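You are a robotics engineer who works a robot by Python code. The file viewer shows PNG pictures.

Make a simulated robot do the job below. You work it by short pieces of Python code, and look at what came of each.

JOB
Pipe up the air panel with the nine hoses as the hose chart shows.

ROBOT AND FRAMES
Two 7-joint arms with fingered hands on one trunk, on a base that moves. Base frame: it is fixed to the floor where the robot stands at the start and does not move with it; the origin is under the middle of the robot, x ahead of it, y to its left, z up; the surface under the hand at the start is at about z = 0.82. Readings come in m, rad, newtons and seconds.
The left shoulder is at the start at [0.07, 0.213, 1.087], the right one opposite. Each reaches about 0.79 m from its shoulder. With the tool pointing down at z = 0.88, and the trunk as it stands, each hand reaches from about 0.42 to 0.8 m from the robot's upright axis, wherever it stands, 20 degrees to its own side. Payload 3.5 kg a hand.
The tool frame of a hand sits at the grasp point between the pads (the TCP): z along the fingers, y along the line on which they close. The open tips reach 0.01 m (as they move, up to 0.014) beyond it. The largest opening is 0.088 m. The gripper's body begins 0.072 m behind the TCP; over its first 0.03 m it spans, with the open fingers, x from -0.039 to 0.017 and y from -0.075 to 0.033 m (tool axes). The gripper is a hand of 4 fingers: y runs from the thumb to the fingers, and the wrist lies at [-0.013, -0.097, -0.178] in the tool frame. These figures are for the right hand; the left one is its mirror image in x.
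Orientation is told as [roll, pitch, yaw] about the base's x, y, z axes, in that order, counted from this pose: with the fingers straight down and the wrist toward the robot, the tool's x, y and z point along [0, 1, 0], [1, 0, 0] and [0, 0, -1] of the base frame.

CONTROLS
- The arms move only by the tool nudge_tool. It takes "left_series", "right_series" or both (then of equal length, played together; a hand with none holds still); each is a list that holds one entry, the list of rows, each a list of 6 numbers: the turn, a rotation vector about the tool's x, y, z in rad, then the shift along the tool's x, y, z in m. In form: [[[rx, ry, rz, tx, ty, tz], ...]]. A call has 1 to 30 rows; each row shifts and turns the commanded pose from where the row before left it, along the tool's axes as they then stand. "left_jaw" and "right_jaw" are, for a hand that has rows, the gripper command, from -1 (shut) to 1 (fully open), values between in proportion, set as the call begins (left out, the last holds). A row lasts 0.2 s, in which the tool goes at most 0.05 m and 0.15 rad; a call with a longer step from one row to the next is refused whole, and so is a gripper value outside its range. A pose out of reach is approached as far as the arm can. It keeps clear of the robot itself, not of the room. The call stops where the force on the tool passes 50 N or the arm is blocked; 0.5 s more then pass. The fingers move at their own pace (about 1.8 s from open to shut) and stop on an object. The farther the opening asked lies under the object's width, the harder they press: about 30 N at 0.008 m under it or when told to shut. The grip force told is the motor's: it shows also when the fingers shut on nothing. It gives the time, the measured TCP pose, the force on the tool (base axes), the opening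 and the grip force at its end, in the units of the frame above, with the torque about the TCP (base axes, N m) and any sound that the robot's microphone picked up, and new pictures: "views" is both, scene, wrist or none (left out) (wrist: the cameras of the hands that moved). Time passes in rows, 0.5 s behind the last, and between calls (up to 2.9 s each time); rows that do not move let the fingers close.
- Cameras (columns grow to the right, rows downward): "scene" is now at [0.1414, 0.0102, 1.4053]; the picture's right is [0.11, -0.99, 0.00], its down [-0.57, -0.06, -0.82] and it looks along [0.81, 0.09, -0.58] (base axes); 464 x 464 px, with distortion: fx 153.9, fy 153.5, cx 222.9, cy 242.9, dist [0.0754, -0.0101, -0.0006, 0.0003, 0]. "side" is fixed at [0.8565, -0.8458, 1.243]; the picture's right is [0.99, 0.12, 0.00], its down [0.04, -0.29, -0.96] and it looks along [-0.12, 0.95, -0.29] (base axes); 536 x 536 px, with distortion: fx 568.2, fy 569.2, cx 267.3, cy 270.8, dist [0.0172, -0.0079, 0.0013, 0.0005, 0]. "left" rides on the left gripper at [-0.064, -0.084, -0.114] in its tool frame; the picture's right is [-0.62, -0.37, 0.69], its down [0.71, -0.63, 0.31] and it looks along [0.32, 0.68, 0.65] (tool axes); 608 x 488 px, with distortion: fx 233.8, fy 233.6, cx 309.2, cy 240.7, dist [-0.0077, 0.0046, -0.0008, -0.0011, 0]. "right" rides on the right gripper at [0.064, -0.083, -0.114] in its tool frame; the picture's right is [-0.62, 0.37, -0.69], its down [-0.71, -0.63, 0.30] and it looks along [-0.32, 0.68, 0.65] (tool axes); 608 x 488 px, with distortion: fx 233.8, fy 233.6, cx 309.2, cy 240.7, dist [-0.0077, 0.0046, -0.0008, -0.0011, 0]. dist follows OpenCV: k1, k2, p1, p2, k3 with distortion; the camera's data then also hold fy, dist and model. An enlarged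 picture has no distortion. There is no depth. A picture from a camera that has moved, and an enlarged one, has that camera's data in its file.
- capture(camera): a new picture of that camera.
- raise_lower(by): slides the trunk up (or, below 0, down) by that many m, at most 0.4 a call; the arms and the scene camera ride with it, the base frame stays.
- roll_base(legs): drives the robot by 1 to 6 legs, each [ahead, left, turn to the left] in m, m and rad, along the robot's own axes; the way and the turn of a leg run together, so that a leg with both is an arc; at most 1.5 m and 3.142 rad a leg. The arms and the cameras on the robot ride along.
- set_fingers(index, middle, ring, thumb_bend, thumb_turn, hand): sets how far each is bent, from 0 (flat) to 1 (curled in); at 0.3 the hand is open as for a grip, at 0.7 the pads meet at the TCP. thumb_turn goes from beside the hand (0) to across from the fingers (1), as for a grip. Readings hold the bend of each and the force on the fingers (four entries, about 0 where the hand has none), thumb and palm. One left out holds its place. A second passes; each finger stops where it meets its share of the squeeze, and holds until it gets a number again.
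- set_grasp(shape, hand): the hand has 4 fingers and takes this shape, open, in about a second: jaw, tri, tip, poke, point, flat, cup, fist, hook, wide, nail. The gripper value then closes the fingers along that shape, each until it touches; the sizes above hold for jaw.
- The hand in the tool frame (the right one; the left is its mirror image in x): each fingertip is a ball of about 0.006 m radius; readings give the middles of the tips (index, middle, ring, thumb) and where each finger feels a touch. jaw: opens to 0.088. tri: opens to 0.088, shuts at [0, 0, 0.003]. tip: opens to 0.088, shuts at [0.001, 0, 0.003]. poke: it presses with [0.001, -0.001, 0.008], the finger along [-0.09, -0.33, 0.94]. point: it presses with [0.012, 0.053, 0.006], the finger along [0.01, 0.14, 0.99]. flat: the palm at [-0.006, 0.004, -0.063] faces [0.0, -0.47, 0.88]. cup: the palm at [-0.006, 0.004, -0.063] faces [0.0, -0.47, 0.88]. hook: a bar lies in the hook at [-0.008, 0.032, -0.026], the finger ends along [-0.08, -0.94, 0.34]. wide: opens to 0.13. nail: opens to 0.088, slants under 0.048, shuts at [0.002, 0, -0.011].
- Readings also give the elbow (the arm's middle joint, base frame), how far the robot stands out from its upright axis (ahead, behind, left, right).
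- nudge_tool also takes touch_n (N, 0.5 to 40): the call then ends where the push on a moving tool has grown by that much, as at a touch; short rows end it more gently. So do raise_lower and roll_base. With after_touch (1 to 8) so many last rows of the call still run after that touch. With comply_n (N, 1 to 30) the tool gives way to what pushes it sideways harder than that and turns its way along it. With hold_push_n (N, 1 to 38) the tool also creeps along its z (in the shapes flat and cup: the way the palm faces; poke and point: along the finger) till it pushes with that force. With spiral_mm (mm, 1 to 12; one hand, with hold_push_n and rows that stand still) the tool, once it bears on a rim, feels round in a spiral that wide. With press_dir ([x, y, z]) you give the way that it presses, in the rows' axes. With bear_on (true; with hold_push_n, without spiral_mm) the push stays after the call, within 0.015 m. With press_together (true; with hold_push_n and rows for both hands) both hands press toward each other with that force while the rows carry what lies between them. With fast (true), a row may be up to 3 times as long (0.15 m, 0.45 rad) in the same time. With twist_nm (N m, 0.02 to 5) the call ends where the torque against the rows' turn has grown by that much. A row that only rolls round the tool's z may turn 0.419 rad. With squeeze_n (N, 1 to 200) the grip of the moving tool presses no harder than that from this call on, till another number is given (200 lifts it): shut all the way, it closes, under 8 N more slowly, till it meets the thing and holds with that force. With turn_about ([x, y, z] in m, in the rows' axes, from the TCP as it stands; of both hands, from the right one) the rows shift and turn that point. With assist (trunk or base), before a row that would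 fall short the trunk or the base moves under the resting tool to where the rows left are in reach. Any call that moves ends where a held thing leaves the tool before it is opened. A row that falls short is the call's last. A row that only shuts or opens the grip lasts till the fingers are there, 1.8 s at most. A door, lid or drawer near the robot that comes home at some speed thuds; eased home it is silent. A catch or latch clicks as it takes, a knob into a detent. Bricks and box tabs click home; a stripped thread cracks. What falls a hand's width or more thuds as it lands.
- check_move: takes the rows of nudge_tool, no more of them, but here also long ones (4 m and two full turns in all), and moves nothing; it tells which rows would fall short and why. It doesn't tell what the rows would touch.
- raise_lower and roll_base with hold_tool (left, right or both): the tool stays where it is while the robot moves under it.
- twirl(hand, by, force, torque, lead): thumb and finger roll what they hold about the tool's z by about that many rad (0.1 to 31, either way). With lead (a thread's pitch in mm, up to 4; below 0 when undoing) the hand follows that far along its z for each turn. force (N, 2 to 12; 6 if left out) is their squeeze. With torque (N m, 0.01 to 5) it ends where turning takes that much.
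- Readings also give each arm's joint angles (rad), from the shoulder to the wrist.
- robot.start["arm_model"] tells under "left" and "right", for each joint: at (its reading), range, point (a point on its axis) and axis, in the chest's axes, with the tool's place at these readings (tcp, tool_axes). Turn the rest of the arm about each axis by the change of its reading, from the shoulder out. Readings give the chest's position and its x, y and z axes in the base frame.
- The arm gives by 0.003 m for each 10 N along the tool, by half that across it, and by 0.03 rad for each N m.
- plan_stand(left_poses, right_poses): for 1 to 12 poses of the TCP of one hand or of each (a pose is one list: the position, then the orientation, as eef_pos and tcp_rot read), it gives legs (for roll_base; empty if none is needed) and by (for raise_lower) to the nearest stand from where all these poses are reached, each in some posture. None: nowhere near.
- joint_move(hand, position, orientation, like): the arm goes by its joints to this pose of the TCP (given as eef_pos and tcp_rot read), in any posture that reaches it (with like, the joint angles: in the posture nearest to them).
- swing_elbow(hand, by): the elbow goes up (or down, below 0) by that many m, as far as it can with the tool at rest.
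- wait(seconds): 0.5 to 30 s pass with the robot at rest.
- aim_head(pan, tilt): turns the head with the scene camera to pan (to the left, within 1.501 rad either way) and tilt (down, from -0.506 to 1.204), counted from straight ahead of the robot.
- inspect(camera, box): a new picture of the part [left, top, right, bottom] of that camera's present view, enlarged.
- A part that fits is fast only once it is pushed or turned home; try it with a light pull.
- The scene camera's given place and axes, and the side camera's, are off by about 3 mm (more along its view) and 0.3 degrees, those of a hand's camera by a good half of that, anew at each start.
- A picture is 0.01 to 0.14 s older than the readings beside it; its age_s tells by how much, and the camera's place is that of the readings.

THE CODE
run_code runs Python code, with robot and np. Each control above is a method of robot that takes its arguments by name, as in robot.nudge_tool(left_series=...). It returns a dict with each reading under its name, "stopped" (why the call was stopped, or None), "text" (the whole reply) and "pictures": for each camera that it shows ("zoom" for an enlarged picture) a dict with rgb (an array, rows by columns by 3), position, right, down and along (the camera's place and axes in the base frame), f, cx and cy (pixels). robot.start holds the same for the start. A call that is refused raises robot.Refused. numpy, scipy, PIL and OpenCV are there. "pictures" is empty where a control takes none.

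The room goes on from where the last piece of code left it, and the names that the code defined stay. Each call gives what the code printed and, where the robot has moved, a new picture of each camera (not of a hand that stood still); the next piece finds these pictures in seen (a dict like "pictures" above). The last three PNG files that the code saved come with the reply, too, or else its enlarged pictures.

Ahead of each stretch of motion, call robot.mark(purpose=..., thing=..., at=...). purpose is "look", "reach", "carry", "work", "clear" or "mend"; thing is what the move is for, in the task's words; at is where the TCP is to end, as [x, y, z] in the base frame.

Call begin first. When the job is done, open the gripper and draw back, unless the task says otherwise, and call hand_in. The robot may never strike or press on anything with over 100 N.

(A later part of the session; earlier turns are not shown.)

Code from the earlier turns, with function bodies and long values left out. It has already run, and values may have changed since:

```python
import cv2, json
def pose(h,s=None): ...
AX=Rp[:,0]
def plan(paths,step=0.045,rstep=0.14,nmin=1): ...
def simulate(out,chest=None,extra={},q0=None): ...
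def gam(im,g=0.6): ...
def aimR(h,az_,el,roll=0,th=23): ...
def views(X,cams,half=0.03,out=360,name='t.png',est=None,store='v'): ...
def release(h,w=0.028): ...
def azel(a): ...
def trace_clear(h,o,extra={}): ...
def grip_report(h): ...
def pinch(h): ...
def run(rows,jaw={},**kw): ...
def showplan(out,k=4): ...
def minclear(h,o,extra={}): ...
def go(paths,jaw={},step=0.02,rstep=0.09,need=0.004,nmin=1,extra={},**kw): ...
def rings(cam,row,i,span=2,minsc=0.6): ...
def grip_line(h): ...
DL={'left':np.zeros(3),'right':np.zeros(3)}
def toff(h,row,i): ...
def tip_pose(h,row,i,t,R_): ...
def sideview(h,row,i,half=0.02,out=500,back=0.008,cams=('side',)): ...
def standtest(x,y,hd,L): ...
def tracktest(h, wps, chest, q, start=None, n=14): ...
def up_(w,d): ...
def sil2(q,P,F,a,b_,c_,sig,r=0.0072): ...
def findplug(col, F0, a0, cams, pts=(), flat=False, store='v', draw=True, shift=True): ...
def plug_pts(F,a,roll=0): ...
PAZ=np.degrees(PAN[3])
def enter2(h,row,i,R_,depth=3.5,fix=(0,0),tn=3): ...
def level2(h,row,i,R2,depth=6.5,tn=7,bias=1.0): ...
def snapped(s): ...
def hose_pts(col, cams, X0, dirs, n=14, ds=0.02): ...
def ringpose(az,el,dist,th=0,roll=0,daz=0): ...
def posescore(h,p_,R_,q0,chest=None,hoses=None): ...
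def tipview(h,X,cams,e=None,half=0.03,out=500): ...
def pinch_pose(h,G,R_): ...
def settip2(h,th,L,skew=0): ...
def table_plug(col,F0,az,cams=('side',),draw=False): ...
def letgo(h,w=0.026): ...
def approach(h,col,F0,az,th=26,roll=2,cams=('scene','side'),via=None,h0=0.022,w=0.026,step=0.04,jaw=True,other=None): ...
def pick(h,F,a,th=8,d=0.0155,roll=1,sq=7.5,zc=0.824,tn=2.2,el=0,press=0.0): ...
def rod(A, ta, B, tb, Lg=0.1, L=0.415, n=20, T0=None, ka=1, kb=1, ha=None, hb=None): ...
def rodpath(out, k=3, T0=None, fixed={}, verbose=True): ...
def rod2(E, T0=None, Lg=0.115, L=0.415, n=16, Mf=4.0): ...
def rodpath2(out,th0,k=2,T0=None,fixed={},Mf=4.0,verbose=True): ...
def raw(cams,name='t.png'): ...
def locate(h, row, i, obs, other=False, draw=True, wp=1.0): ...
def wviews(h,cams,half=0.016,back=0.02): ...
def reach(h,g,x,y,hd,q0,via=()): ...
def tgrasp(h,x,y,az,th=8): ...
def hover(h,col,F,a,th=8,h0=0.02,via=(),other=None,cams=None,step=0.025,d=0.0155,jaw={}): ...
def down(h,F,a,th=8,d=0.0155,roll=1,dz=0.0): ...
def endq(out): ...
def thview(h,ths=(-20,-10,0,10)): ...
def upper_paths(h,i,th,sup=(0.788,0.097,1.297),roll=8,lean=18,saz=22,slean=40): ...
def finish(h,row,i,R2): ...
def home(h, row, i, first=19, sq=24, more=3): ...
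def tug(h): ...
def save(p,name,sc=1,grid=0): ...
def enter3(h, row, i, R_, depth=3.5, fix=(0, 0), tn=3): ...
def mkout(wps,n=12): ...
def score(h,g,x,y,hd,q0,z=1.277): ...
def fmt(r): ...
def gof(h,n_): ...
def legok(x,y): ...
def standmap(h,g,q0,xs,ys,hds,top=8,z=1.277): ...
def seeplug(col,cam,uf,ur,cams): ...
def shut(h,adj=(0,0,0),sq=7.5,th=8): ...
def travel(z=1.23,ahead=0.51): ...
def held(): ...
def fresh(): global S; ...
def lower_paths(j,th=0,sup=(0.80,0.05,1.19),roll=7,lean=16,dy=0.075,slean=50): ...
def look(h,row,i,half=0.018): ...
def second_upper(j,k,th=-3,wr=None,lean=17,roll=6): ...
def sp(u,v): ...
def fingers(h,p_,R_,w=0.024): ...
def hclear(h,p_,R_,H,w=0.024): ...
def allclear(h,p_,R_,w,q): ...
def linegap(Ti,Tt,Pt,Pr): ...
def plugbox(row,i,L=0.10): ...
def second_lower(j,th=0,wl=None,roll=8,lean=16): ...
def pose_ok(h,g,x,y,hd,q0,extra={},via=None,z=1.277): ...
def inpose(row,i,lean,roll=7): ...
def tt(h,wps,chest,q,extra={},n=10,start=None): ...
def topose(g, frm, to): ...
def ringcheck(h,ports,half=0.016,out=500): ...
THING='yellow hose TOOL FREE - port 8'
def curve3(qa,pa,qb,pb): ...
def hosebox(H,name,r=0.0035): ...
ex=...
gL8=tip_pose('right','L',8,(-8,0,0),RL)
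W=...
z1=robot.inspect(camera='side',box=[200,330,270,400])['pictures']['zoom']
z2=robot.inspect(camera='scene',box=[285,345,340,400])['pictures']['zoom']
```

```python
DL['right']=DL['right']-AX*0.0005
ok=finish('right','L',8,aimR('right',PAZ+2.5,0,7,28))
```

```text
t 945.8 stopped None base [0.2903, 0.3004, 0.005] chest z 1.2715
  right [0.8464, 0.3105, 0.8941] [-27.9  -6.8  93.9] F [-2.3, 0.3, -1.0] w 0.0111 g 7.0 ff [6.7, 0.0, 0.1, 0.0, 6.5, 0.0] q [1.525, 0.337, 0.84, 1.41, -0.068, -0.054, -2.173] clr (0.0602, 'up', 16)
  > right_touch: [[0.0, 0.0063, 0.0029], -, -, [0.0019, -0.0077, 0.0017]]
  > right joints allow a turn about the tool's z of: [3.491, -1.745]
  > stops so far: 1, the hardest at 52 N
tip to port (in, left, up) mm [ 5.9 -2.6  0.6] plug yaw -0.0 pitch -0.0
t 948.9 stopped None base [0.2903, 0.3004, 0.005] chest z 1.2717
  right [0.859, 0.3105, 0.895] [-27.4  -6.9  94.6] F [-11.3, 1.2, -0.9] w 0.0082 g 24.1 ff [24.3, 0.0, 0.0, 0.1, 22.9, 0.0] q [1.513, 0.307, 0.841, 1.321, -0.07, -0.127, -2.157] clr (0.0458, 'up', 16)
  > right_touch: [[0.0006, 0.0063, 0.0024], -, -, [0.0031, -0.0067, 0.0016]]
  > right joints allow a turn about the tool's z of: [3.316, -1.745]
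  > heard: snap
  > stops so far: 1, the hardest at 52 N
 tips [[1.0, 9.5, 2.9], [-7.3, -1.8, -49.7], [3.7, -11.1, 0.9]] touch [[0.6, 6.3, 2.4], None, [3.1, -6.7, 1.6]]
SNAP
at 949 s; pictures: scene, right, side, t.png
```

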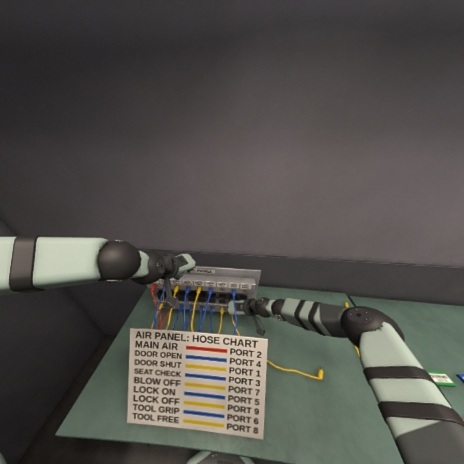

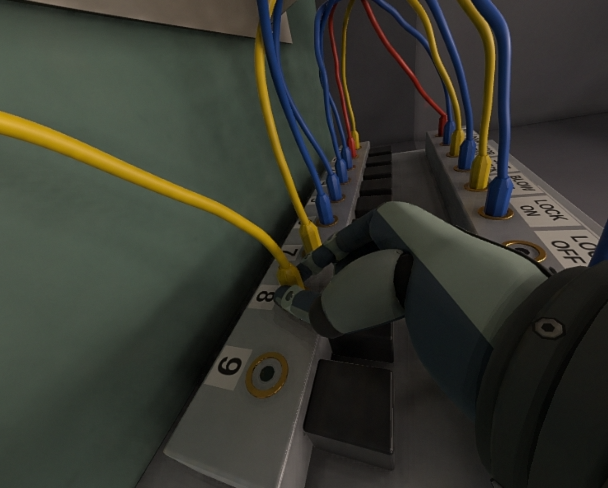

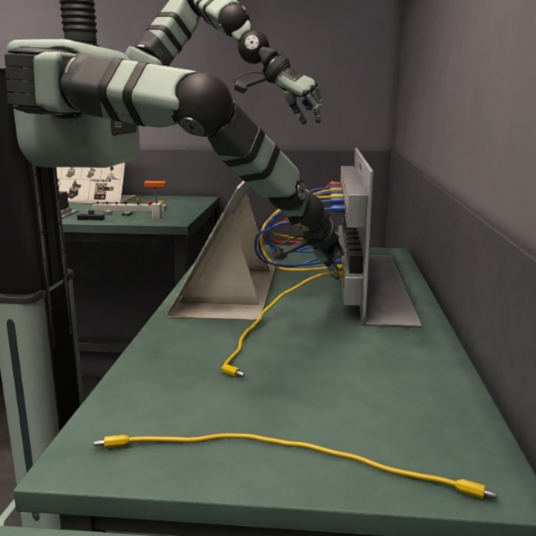

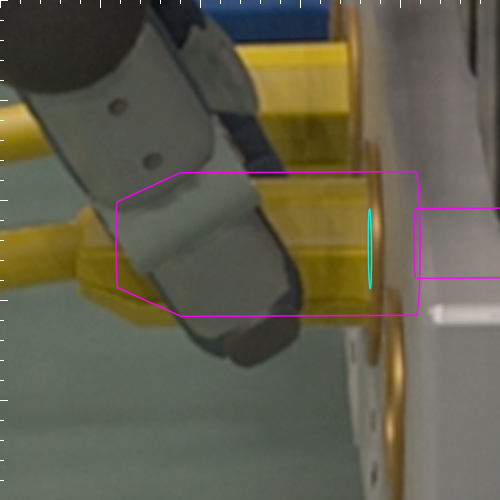

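```python
tug('right')
robot.mark(purpose='clear',thing=THING,at=[0.82,0.2,0.94]); release('right',0.028)
seen['side']=robot.capture(camera='side')['pictures']['side']
r=seeplug('y','side',(237,372),(223,367),['side','scene']); print(r)
```

```text
t 950.2 stopped None base [0.2906, 0.3004, 0.005] chest z 1.2739
  right [0.8561, 0.3108, 0.8941] [-28.1  -6.9  93.8] F [4.2, 0.5, -1.4] w 0.0078 g 15.5 ff [13.9, 0.1, 0.0, 0.0, 13.8, 0.0] q [1.499, 0.335, 0.874, 1.368, -0.049, -0.075, -2.196] clr (0.052, 'up', 16)
  > right_touch: [[0.0018, 0.0054, 0.003], -, -, [-0.0002, -0.0082, 0.0016]]
  > right joints allow a turn about the tool's z of: [3.316, -1.745]
  > stops so far: 1, the hardest at 52 N
pull N 4.2
t 951.9 stopped None base [0.2903, 0.3004, 0.005] chest z 1.2736
  right [0.8528, 0.3113, 0.8939] [-28.   -6.9  94.1] F [-0.7, -0.3, -0.4] w 0.0305 g 0.1 ff [0.1, 0.1, 0.0, 0.0, 0.0, 0.1] q [1.499, 0.335, 0.873, 1.374, -0.047, -0.077, -2.196] clr (0.0558, 'up', 16)
  > left_mean force: [0.01, -0.1, 0.07]
  > right_mean force: [1.17, -0.05, -0.51]
  > right joints allow a turn about the tool's z of: [3.316, -1.745]
  > stops so far: 1, the hardest at 52 N
[ 0.707 -0.034  0.827] -29.7 0.03
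 plug F [ 0.707  -0.0366  0.827 ] az,el (-31.0, -0.0) cam shifts [ 1.1 -1.7] cost 19
(array([ 0.707 , -0.0366,  0.827 ]), array([ 0.8574, -0.5147, -0.    ]))
at 952 s; pictures: scene, right, side, t.png
```

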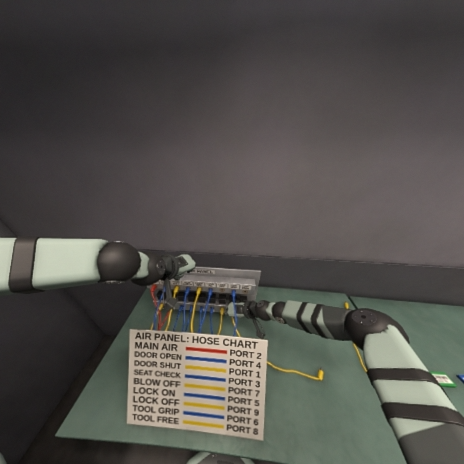

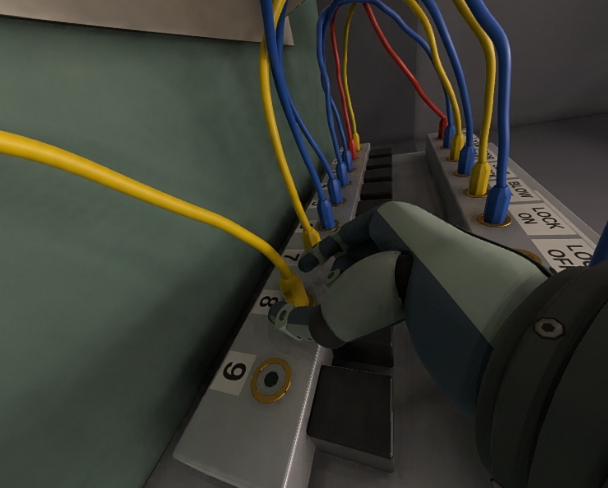

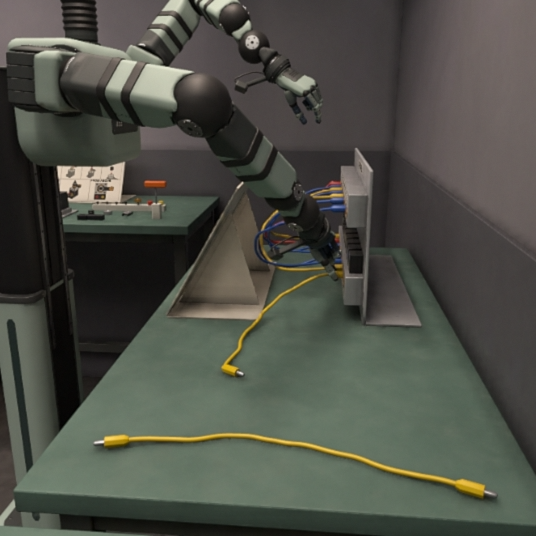

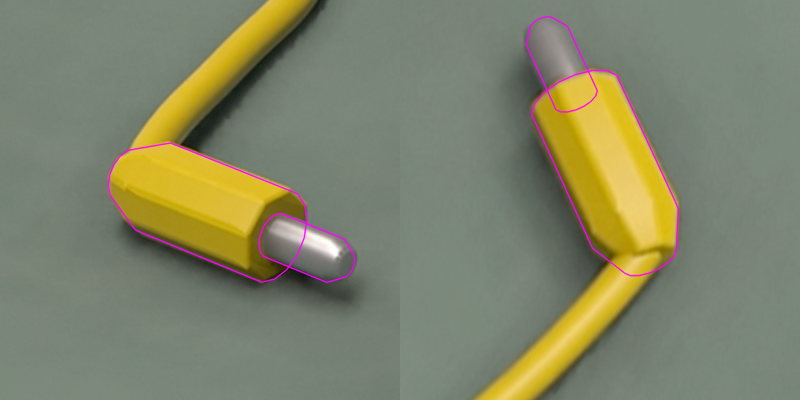

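```python
F,a=r; pr,Rr=pose('right'); ex['l8']=plugbox('L',8,0.04)
g=tgrasp('right',F[0],F[1],azel(a)[0])
via=[(pr+[-0.012,-0.003,0.020],Rr),(np.array([0.831,0.275,0.925]),aimR('right',0,0,9,22)),(np.array([0.815,0.17,0.935]),aimR('right',-8,0,7,16)),(np.array([0.755,0.04,0.925]),aimR('right',-22,0,3,11))]
rows,out=plan({'right':via+[up_(g,0.06),up_(g,0.02)]},step=0.022,rstep=0.12); simulate(out); trace_clear('right',out['right'],ex)
c,e=minclear('right',out['right'],ex); assert c>0.004 and e<0.002
F2,a2=hover('right','y',F,a,via=via,step=0.022); print(((F2-F)*1000).round(1))
```

```text
sim right n 28 err 0.0001 clear (0.0134, 'sol', 25) limit margin 0.62 q [ 1.69  1.25  0.53  1.79  0.03 -0.14 -2.19]
 arm-arm 0.242
right 13so25 17so25 15h021 10h021 12h023 16h023 22h124 34h124 36up23 37up23 42up23 51up23 64up23 79up23 95up23 112up23 129up23 132ta28 130ta28 127ta28 124ta28 120ta28 114ta28 107ta28 98ta28 88ta28 72ta28 58ta28 51ta28
t 957.9 stopped None base [0.2904, 0.3004, 0.005] chest z 1.2681
  right [0.6941, -0.0293, 0.8496] [-7.7 -1.3 59.1] F [0.4, 0.0, 0.0] w 0.0304 g 0.1 ff [0.0, 0.0, 0.1, 0.0, 0.0, 0.0] q [1.768, 1.248, 0.456, 1.806, 0.019, -0.14, -2.178] clr (0.167, 'table', 16)
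  > right joints allow a turn about the tool's z of: [1.571, -2.443]
  > stops so far: 1, the hardest at 52 N
  off plan mm [ 0.8 -0.8 -1.4] deg 0.4
 plug F [ 0.707  -0.0387  0.8283] az,el (-31.3, -0.5) cam shifts [0.3 0.1] cost -7
[-0.  -2.1  1.3]
at 958 s; pictures: scene, right, side, t.png
```

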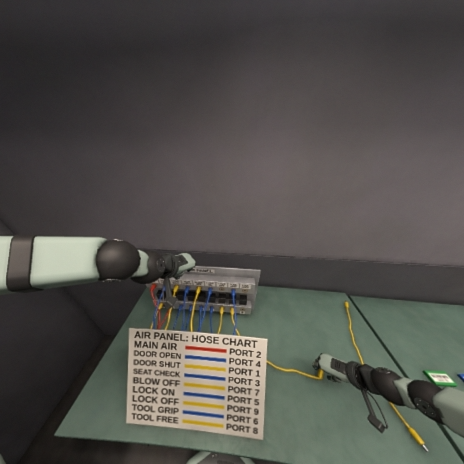

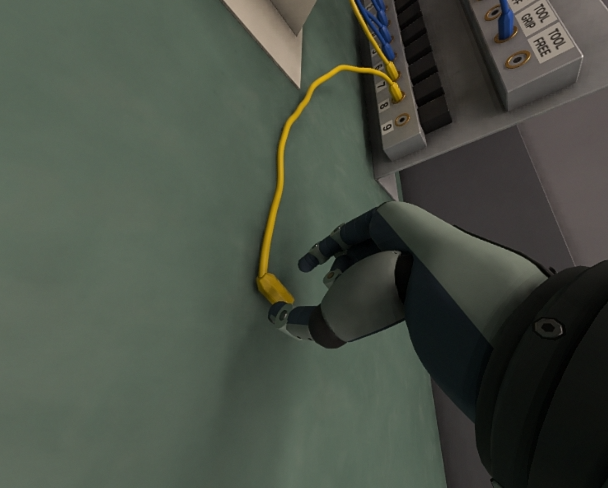

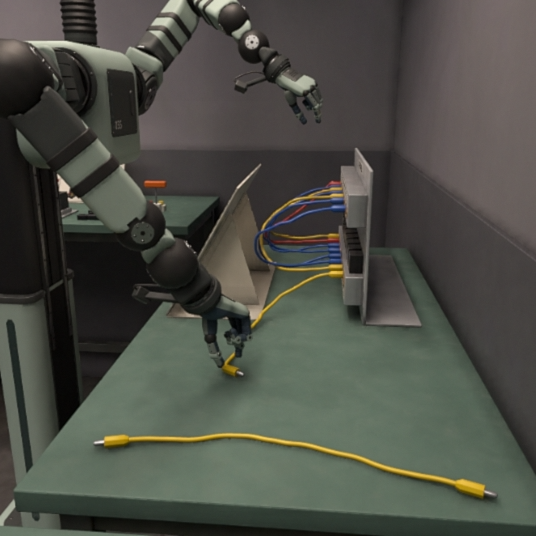

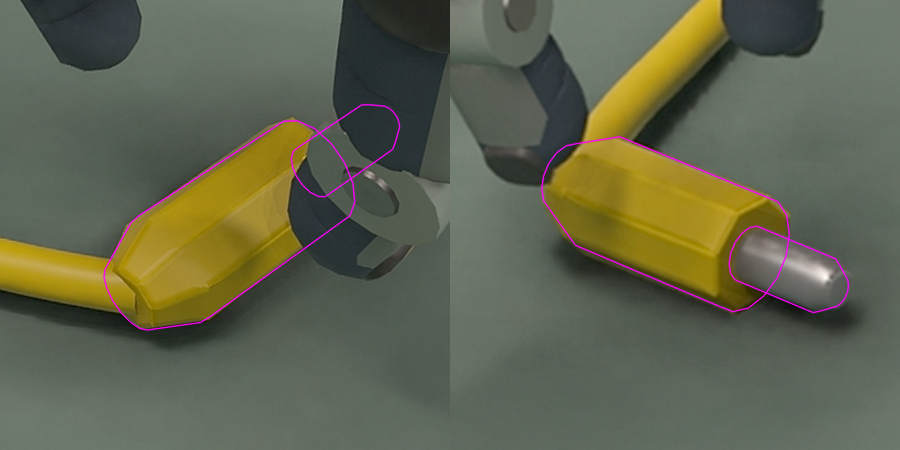

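```python
F,a=F2,a2; F[2]=0.8272; down('right',F,a,d=0.0145)
```

```text
t 959.8 stopped None base [0.2904, 0.3004, 0.005] chest z 1.2681
  right [0.6926, -0.0315, 0.8301] [-8.  -0.9 58.6] F [-0.3, 1.2, -0.7] w 0.0304 g 0.0 ff [0.0, 0.0, 0.0, 0.1, 0.1, 0.0] q [1.676, 1.199, 0.468, 1.758, -0.061, -0.129, -2.161] clr (0.149, 'table', 16)
  > right joints allow a turn about the tool's z of: [1.571, -2.443]
  > stops so far: 1, the hardest at 52 N
  off plan mm [-1.6 -0.5 -0.2] deg 0.2
  tips z [0.827  0.8277] axis z 0.8273 fk-read [-1.   0.8  2.2]
at 960 s; pictures: scene, right, side, t.png
```

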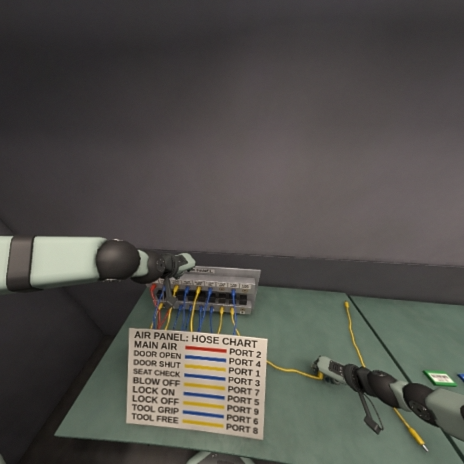

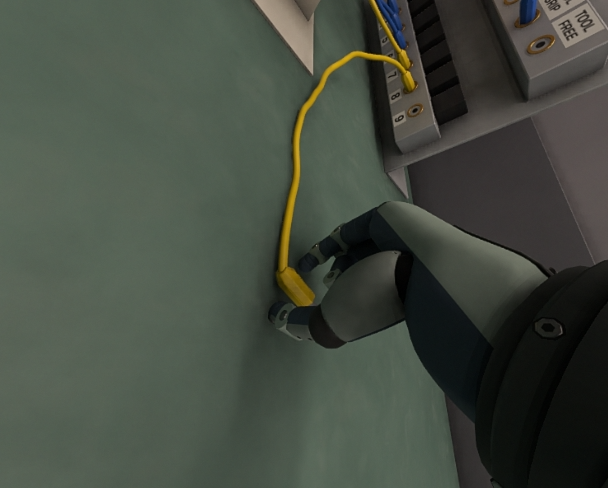

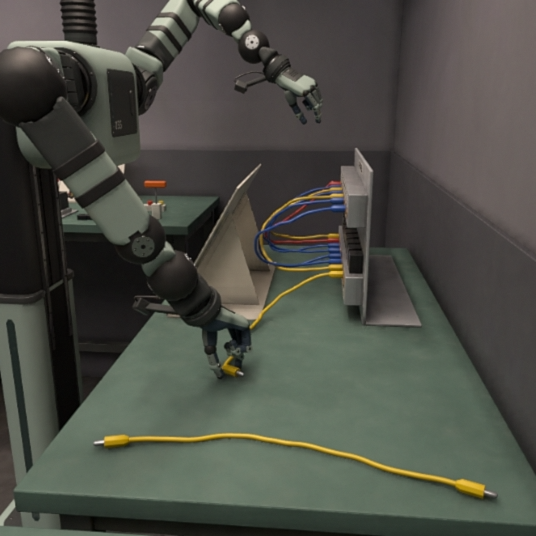

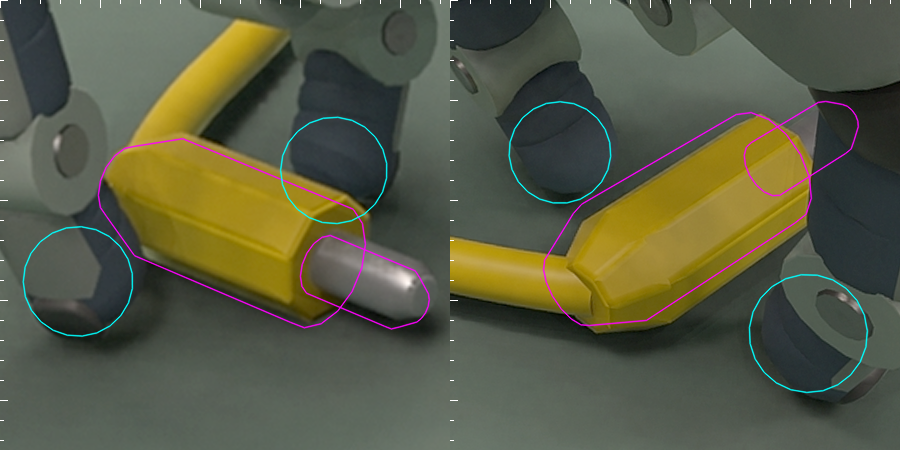

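```python
shut('right',adj=(1.6,-0.5,0))
```

```text
t 961.7 stopped None base [0.2904, 0.3004, 0.005] chest z 1.2681
  right [0.6949, -0.0317, 0.8304] [-8.  -0.9 58.6] F [0.5, 0.5, 0.5] w 0.0094 g 7.9 ff [6.6, 0.1, 0.1, 0.0, 6.6, 0.0] q [1.674, 1.194, 0.469, 1.751, -0.061, -0.133, -2.157] clr (0.1487, 'table', 16)
  > left_mean force: [-0.14, 0.14, 0.14]
  > right_mean force: [0.13, 0.02, 0.22]
  > right_touch: [[0.0015, 0.0044, 0.0033], -, -, [0.0001, -0.0087, 0.0019]]
  > right joints allow a turn about the tool's z of: [1.571, -2.443]
  > stops so far: 1, the hardest at 52 N
 tips [[0.6, 8.8, 2.9], [-7.5, -2.6, -43.5], [-0.7, -13.7, 2.7]] touch [[1.5, 4.4, 3.3], None, [0.1, -8.7, 1.9]]
  tips z [0.8276 0.8276]
at 962 s; pictures: scene, right, side, t.png
```

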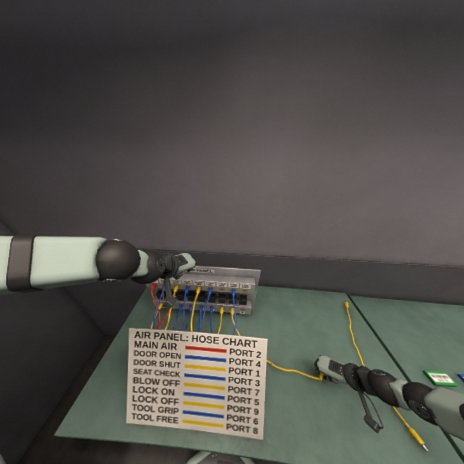

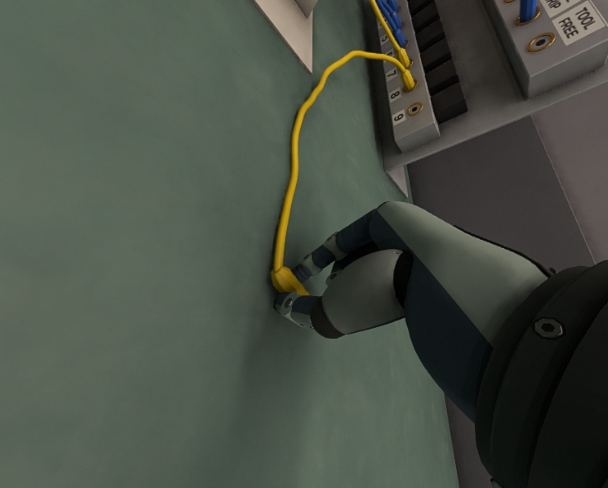

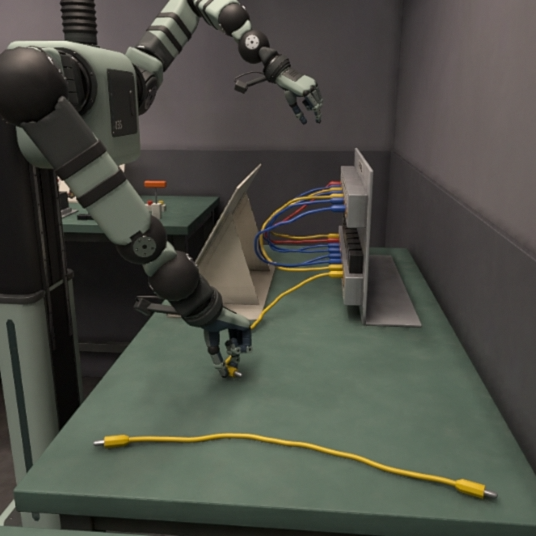

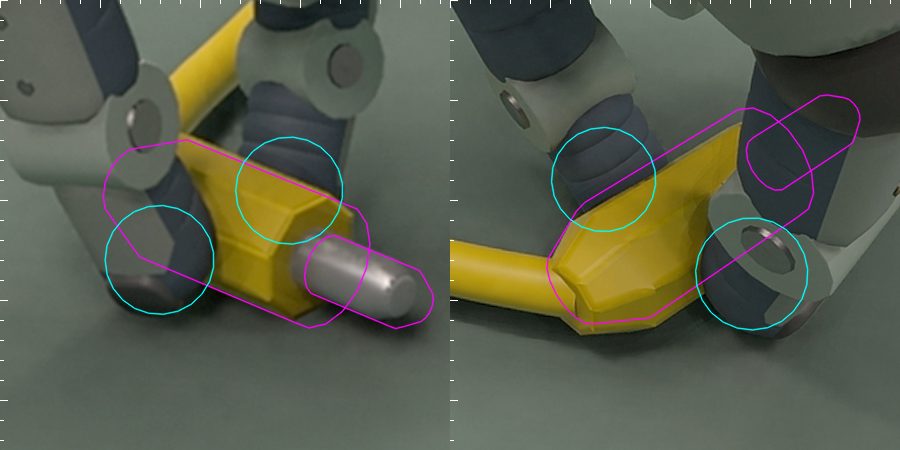

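```python
pr,Rr=pose('right')
W=[(pr+[0.003,-0.003,0.025],aimR('right',-42,0,1,9)),(np.array([0.74,-0.035,0.90]),aimR('right',-95,0,2,24))]
rows,out=plan({'right':W},step=0.02,rstep=0.11); simulate(out)
robot.mark(purpose='mend',thing=THING,at=W[-1][0].tolist())
go({'right':W},step=0.02,rstep=0.11); grip_report('right')
im=views(pinch('right')+[0,0.02,-0.005],['right','side','scene'],half=0.05,out=500,name=None); save(gam(im,0.7),'t.png')
```

```text
sim right n 13 err 0.0002 clear (0.0317, 'table', 28) limit margin 0.40 q [ 1.66  0.87  0.85  2.02  1.03  1.   -0.51]
 arm-arm 0.376
t 964.6 stopped None base [0.2904, 0.3004, 0.005] chest z 1.2791
  right [0.7398, -0.0337, 0.9017] [-24.2  -1.9  -4.8] F [-1.4, -0.4, 0.8] w 0.0078 g 7.6 ff [7.5, 0.0, 0.0, 0.0, 7.4, 0.0] q [1.593, 0.895, 0.902, 2.005, 0.997, 1.031, -0.567] clr (0.1289, 'chart', 16)
  > right_touch: [[0.0004, 0.0048, 0.003], -, -, [0.0003, -0.0088, 0.0036]]
  > right joints allow a turn about the tool's z of: [0.0, -3.665]
  > stops so far: 1, the hardest at 52 N
  off plan mm [-0.2  1.3  1.7] deg 0.3
 tips [[0.6, 8.8, 2.9], [-7.4, -1.8, -48.7], [-0.4, -12.4, 2.0]] touch [[0.4, 4.8, 3.0], None, [0.3, -8.8, 3.6]]
at 965 s; pictures: scene, right, side, t.png
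```

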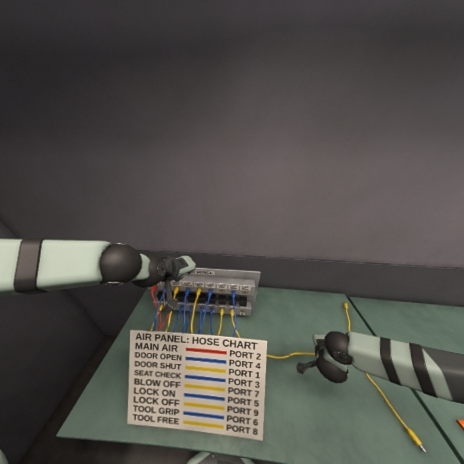

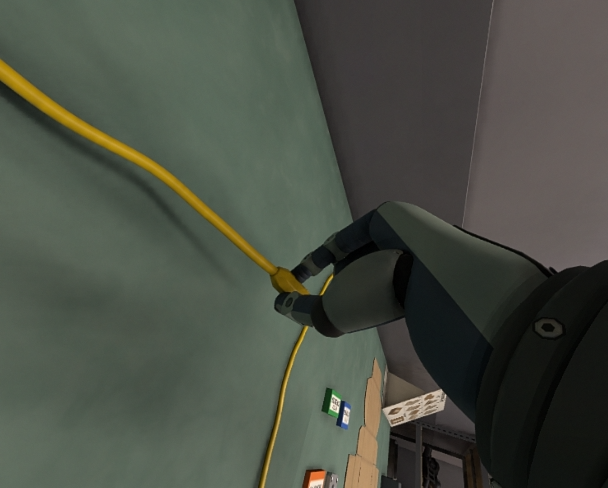

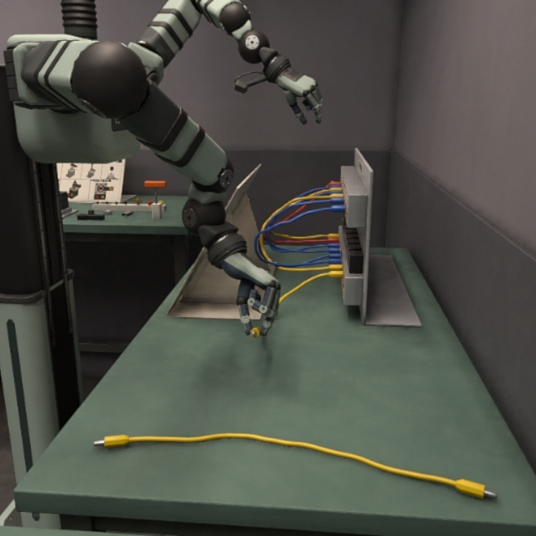

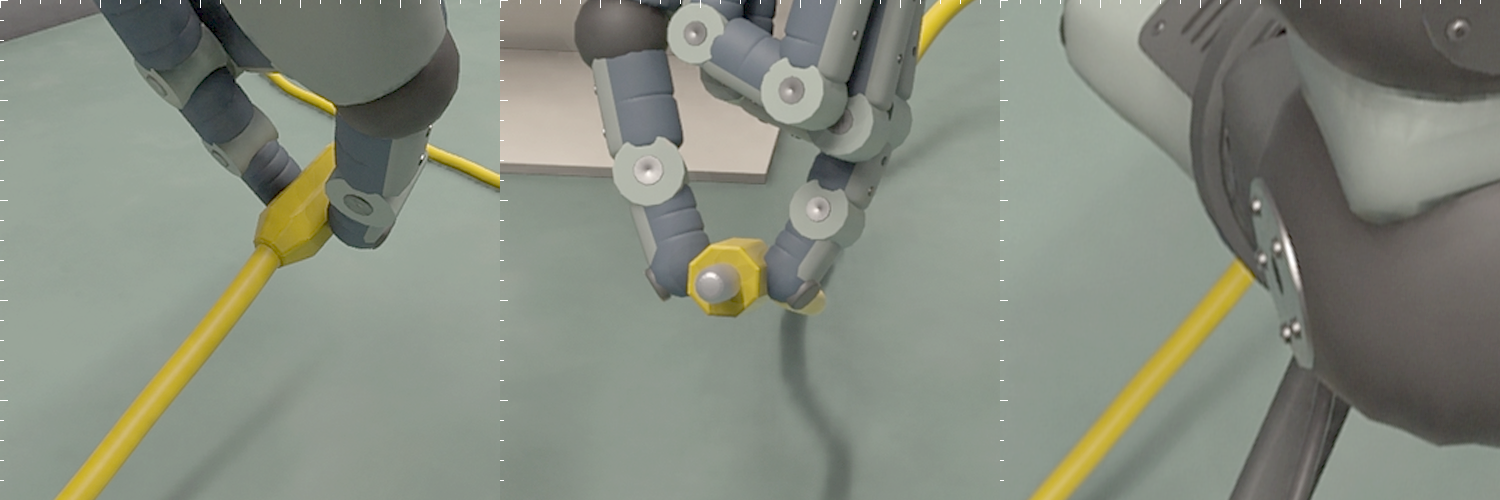

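```python
settip2('right',6,0.030); RU=aimR('right',PAZ+1,0,7,18); gU9=tip_pose('right','U',9,(-8,0,0),RU)
W=[(np.array([0.785,0.04,0.965]),aimR('right',-70,0,4,28)),(np.array([0.815,0.14,1.015]),aimR('right',-35,0,6,24)),(np.array([0.824,0.225,1.03]),aimR('right',-7,0,7,19)),gU9]
rows,out=plan({'right':W},step=0.02,rstep=0.1); simulate(out); trace_clear('right',out['right'],ex)
robot.mark(purpose='carry',thing=THING,at=gU9[0].tolist())
go({'right':W},step=0.02,rstep=0.1,extra=ex); grip_report('right'); look('right','U',9)
```

```text
sim right n 25 err 0.0002 clear (0.018, 'up', 25) limit margin 0.39 q [ 1.82  0.55  0.97  1.61  0.25 -0.3  -2.01]
 arm-arm 0.183
right 100ta28 104ta28 100ch19 92ch19 85ch19 79ch19 73ch19 69ch19 66ch19 64ch19 63ch19 62ch19 61ch19 60ch19 60ch19 57up29 48up29 42up29 38up29 38up29 34up25 31up25 28up25 24up25 20up25 18up25
t 970.8 stopped None base [0.2904, 0.3004, 0.005] chest z 1.2758
  right [0.8354, 0.2616, 1.0268] [-18.2  -6.9  92.6] F [-0.5, -0.3, 0.2] w 0.0086 g 7.9 ff [6.7, 0.1, 0.0, 0.1, 6.7, 0.1] q [1.855, 0.546, 0.93, 1.637, 0.22, -0.286, -1.988] clr (0.1063, 'plate', 16)
  > right_touch: [[0.001, 0.0053, 0.0034], -, -, [0.0008, -0.0093, 0.0021]]
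  > right joints allow a turn about the tool's z of: [1.745, -1.92]
  > stops so far: 1, the hardest at 52 N
  off plan mm [ 0.  -1.2 -1.3] deg 0.3
 tips [[2.0, 8.0, 3.8], [-7.4, -1.8, -48.7], [0.6, -13.6, 2.2]] touch [[1.0, 5.3, 3.4], None, [0.8, -9.3, 2.1]]
at 971 s; pictures: scene, right, side, a.png, w.png
```

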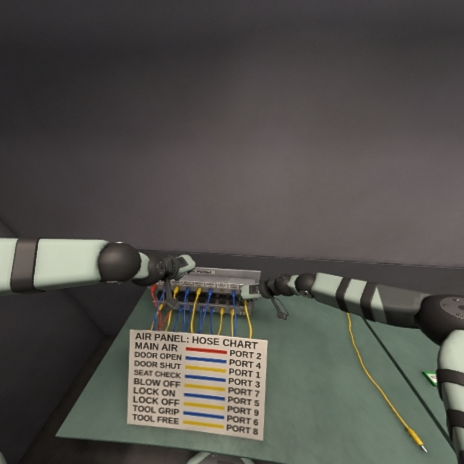

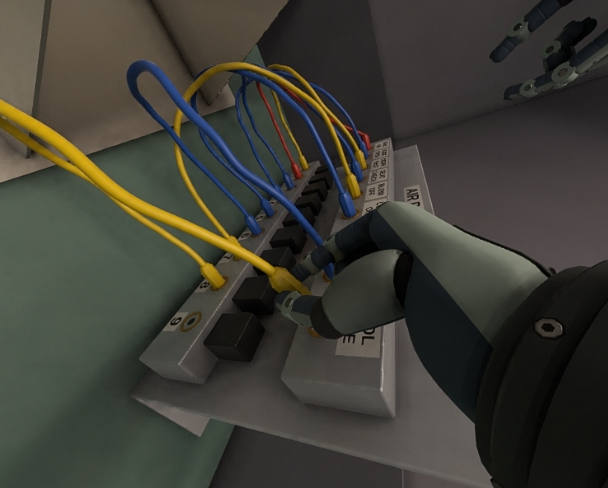

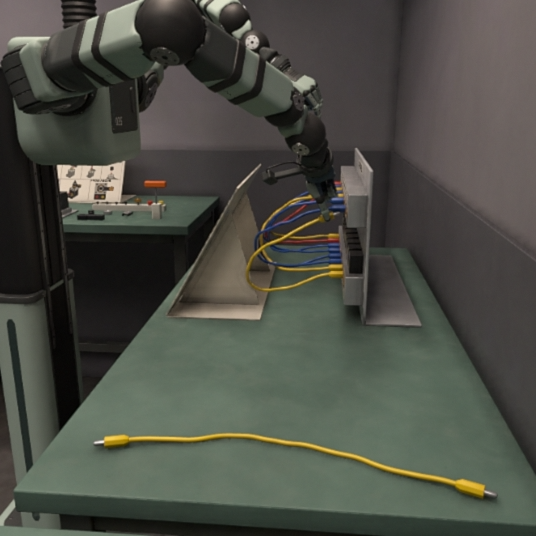

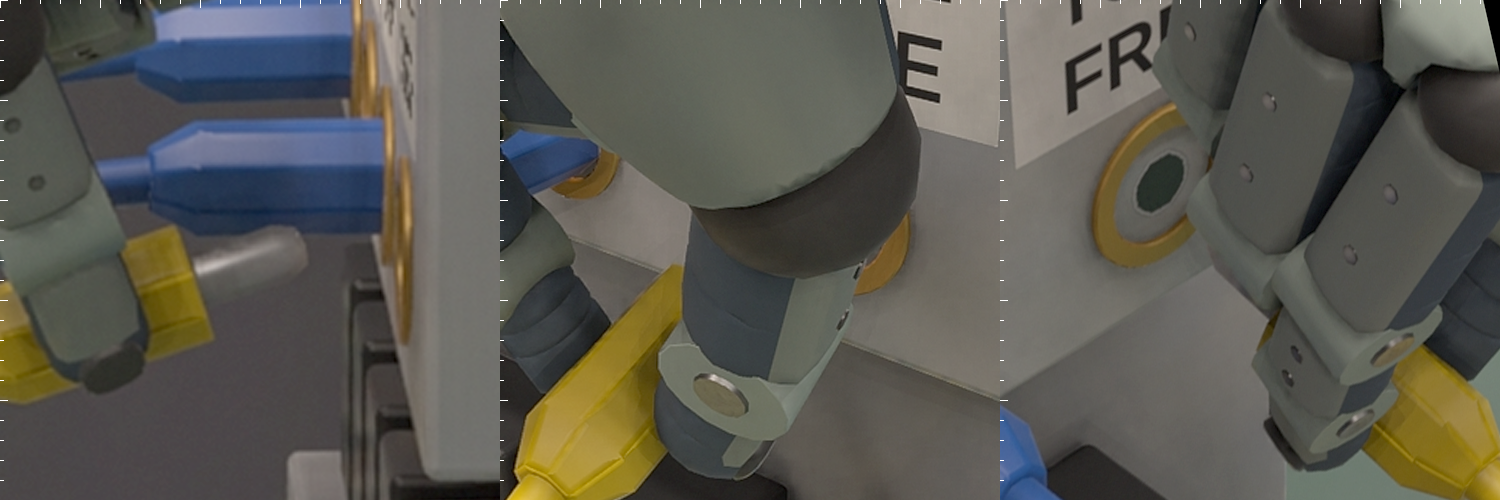

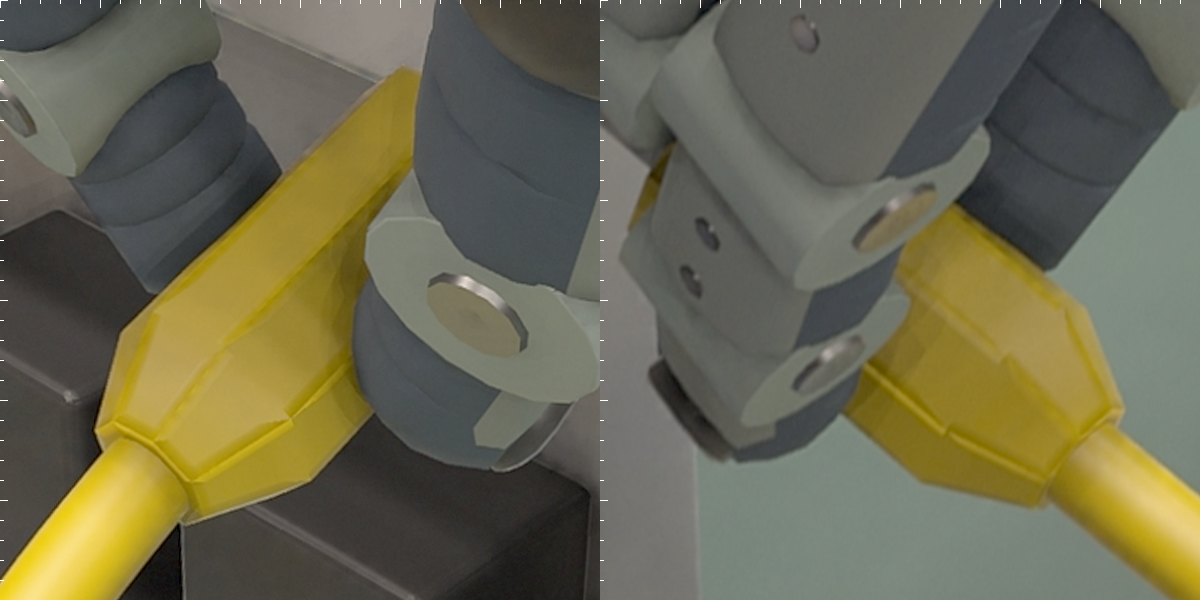

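```python
d=locate('right','U',9,[('side',(307,247),0.014),('side',(194,283),0),('side',((123,243),(174,226)),'dir'),('side',((25,404),(213,339)),'dir'),('w_right',(145,470),-0.0298),('w_right',((122,330),(398,70)),'dir'),('w_left',(480,457),-0.0298),('w_left',((355,203),(483,303)),'dir')],other=True)
```

```text
rings right L9(0.2,-1.0|0.77)
 rings left U7(-1.6,-1.4|0.81) U8(-1.6,-0.6|0.64) U9(-1.6,-1.4|0.62) L9(-2.6,-2.8|0.76)
right F_tool [-11.4  -1.1   3.4] tip_tool [-25.4   0.    3.6] theta 0.8  skew 4.5
  chi 3.4 hand offset [1.4 0.5 0.1] grip centre behind front 12.6 tip sd [0.3 0.9 0.3]
tip to port (in, left, up) mm [-11.4   0.9   0. ] plug yaw 3.4 pitch 17.7
at 971 s; pictures: t.png
```

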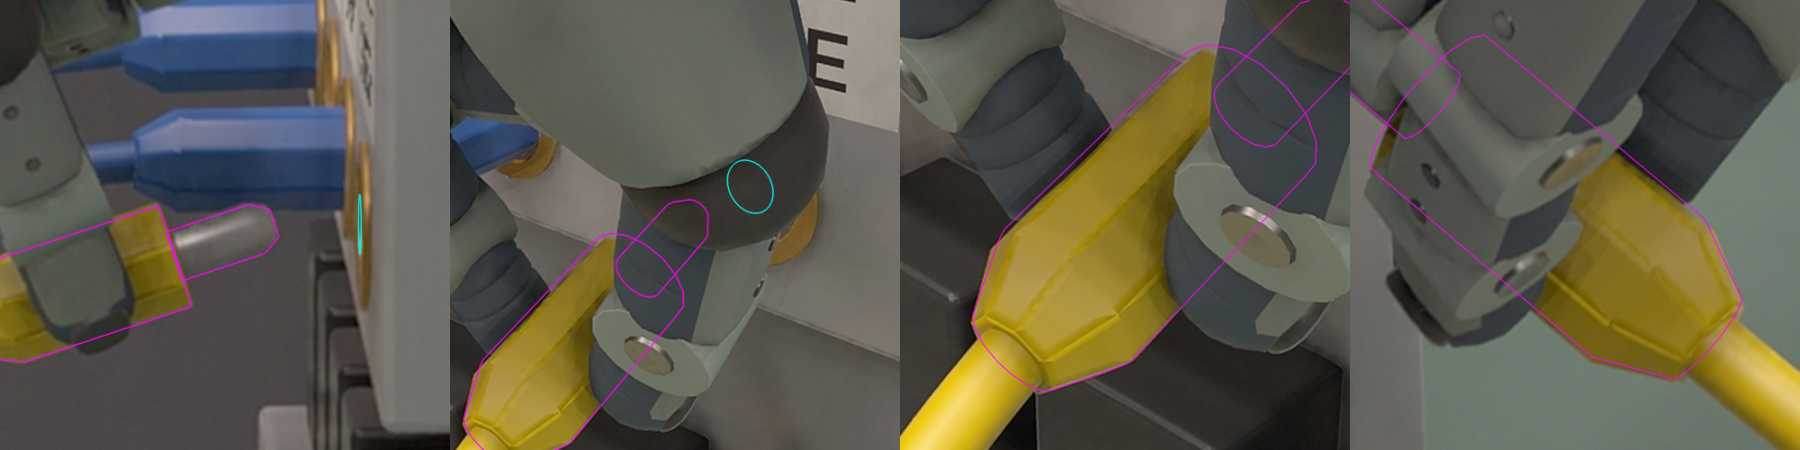

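```python
s=enter3('right','U',9,aimR('right',PAZ-0.5,0,7,21)); sideview('right','U',9,cams=('side','left'),back=0.012,half=0.025)
```

```text
tip to port (in, left, up) mm [-11.4   0.9   0. ] plug yaw 3.4 pitch 17.7
t 972.6 stopped None base [0.2904, 0.3004, 0.005] chest z 1.2763
  right [0.8497, 0.2632, 1.0258] [-21.1  -7.2  91.6] F [-1.2, -0.4, 0.0] w 0.0083 g 7.5 ff [7.5, 0.0, 0.2, 0.0, 7.4, 0.0] q [1.824, 0.545, 0.958, 1.611, 0.218, -0.241, -2.023] clr (0.1013, 'plate', 16)
  > right_touch: [[0.0007, 0.0054, 0.0041], -, -, [0.001, -0.0093, 0.0021]]
  > right joints allow a turn about the tool's z of: [1.745, -1.92]
  > stops so far: 1, the hardest at 52 N
tip to port (in, left, up) mm [3.3 0.6 0.4] plug yaw 2.0 pitch 20.6
 tips [[1.1, 8.4, 3.6], [-7.4, -1.8, -48.7], [0.7, -13.0, 2.3]] touch [[0.7, 5.4, 4.1], None, [1.0, -9.3, 2.1]]
at 973 s; pictures: scene, right, side, t.png
```

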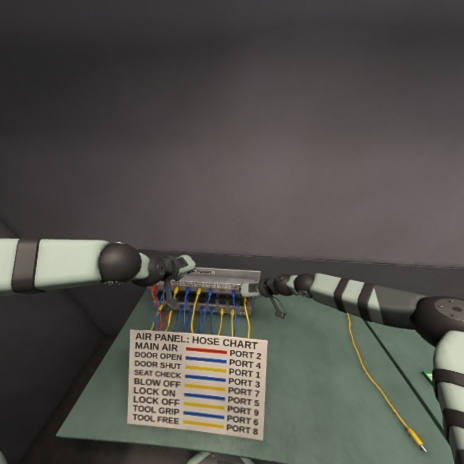

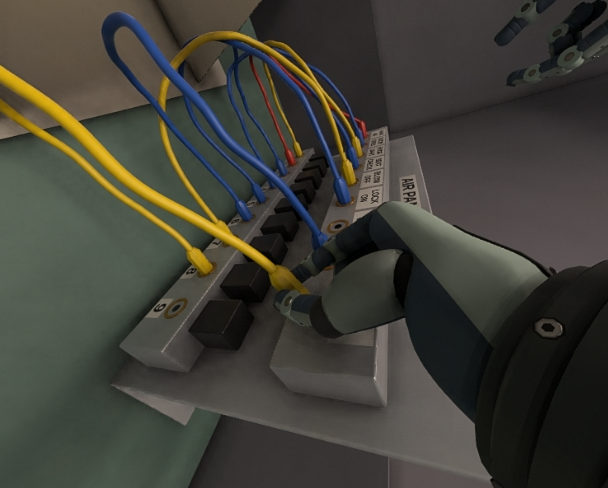

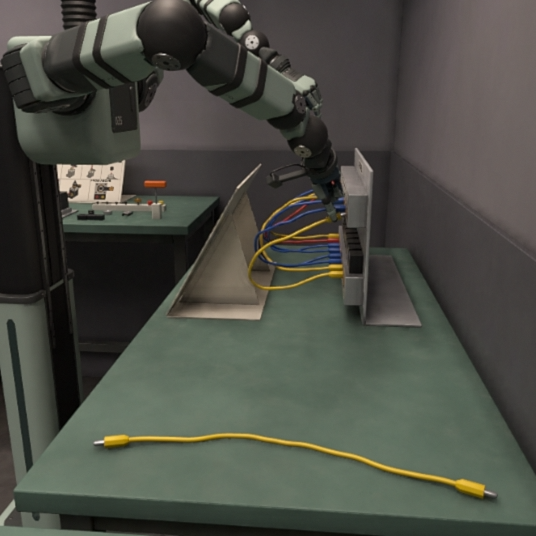

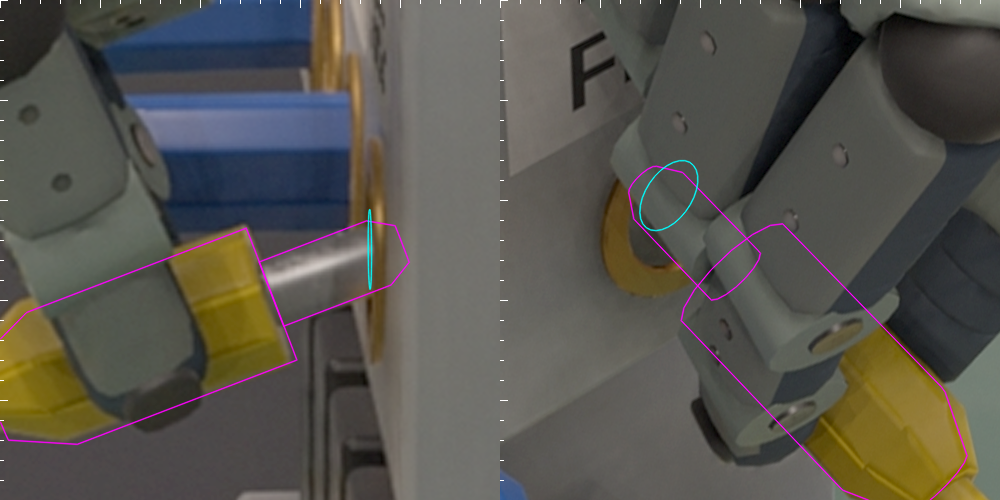

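```python
ok=finish('right','U',9,aimR('right',PAZ+2.5,0,6,34))
```

```text
t 974.5 stopped None base [0.2904, 0.3004, 0.005] chest z 1.2763
  right [0.8518, 0.2626, 1.0338] [-33.7  -5.8  93.7] F [-0.8, -0.2, -0.8] w 0.0067 g 7.6 ff [6.1, 0.0, 0.0, 0.0, 6.7, 0.0] q [1.845, 0.597, 0.92, 1.758, 0.124, -0.019, -2.182] clr (0.109, 'chart', 16)
  > right_touch: [[0.0015, 0.0036, 0.0036], -, -, [0.0005, -0.0097, 0.002]]
  > right joints allow a turn about the tool's z of: [2.793, -1.745]
  > stops so far: 1, the hardest at 52 N
tip to port (in, left, up) mm [ 7.8 -1.  -0.7] plug yaw 0.0 pitch -0.0
t 977.7 stopped None base [0.2903, 0.3004, 0.005] chest z 1.2768
  right [0.8635, 0.2637, 1.0356] [-33.5  -5.8  94.5] F [-12.7, 1.5, 0.7] w 0.0034 g 24.0 ff [23.9, 0.0, 0.0, 0.1, 22.0, 0.0] q [1.833, 0.569, 0.918, 1.676, 0.113, -0.086, -2.183] clr (0.1127, 'plate', 16)
  > right_touch: [[0.0028, 0.0052, 0.0027], -, -, [0.0015, -0.0083, 0.0012]]
  > right joints allow a turn about the tool's z of: [2.967, -1.745]
  > heard: snap
  > stops so far: 1, the hardest at 52 N
 tips [[1.8, 6.4, 3.8], [-7.4, -1.8, -48.7], [2.6, -7.8, 1.2]] touch [[2.8, 5.2, 2.7], None, [1.5, -8.3, 1.2]]
SNAP
at 978 s; pictures: scene, right, side, t.png
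```

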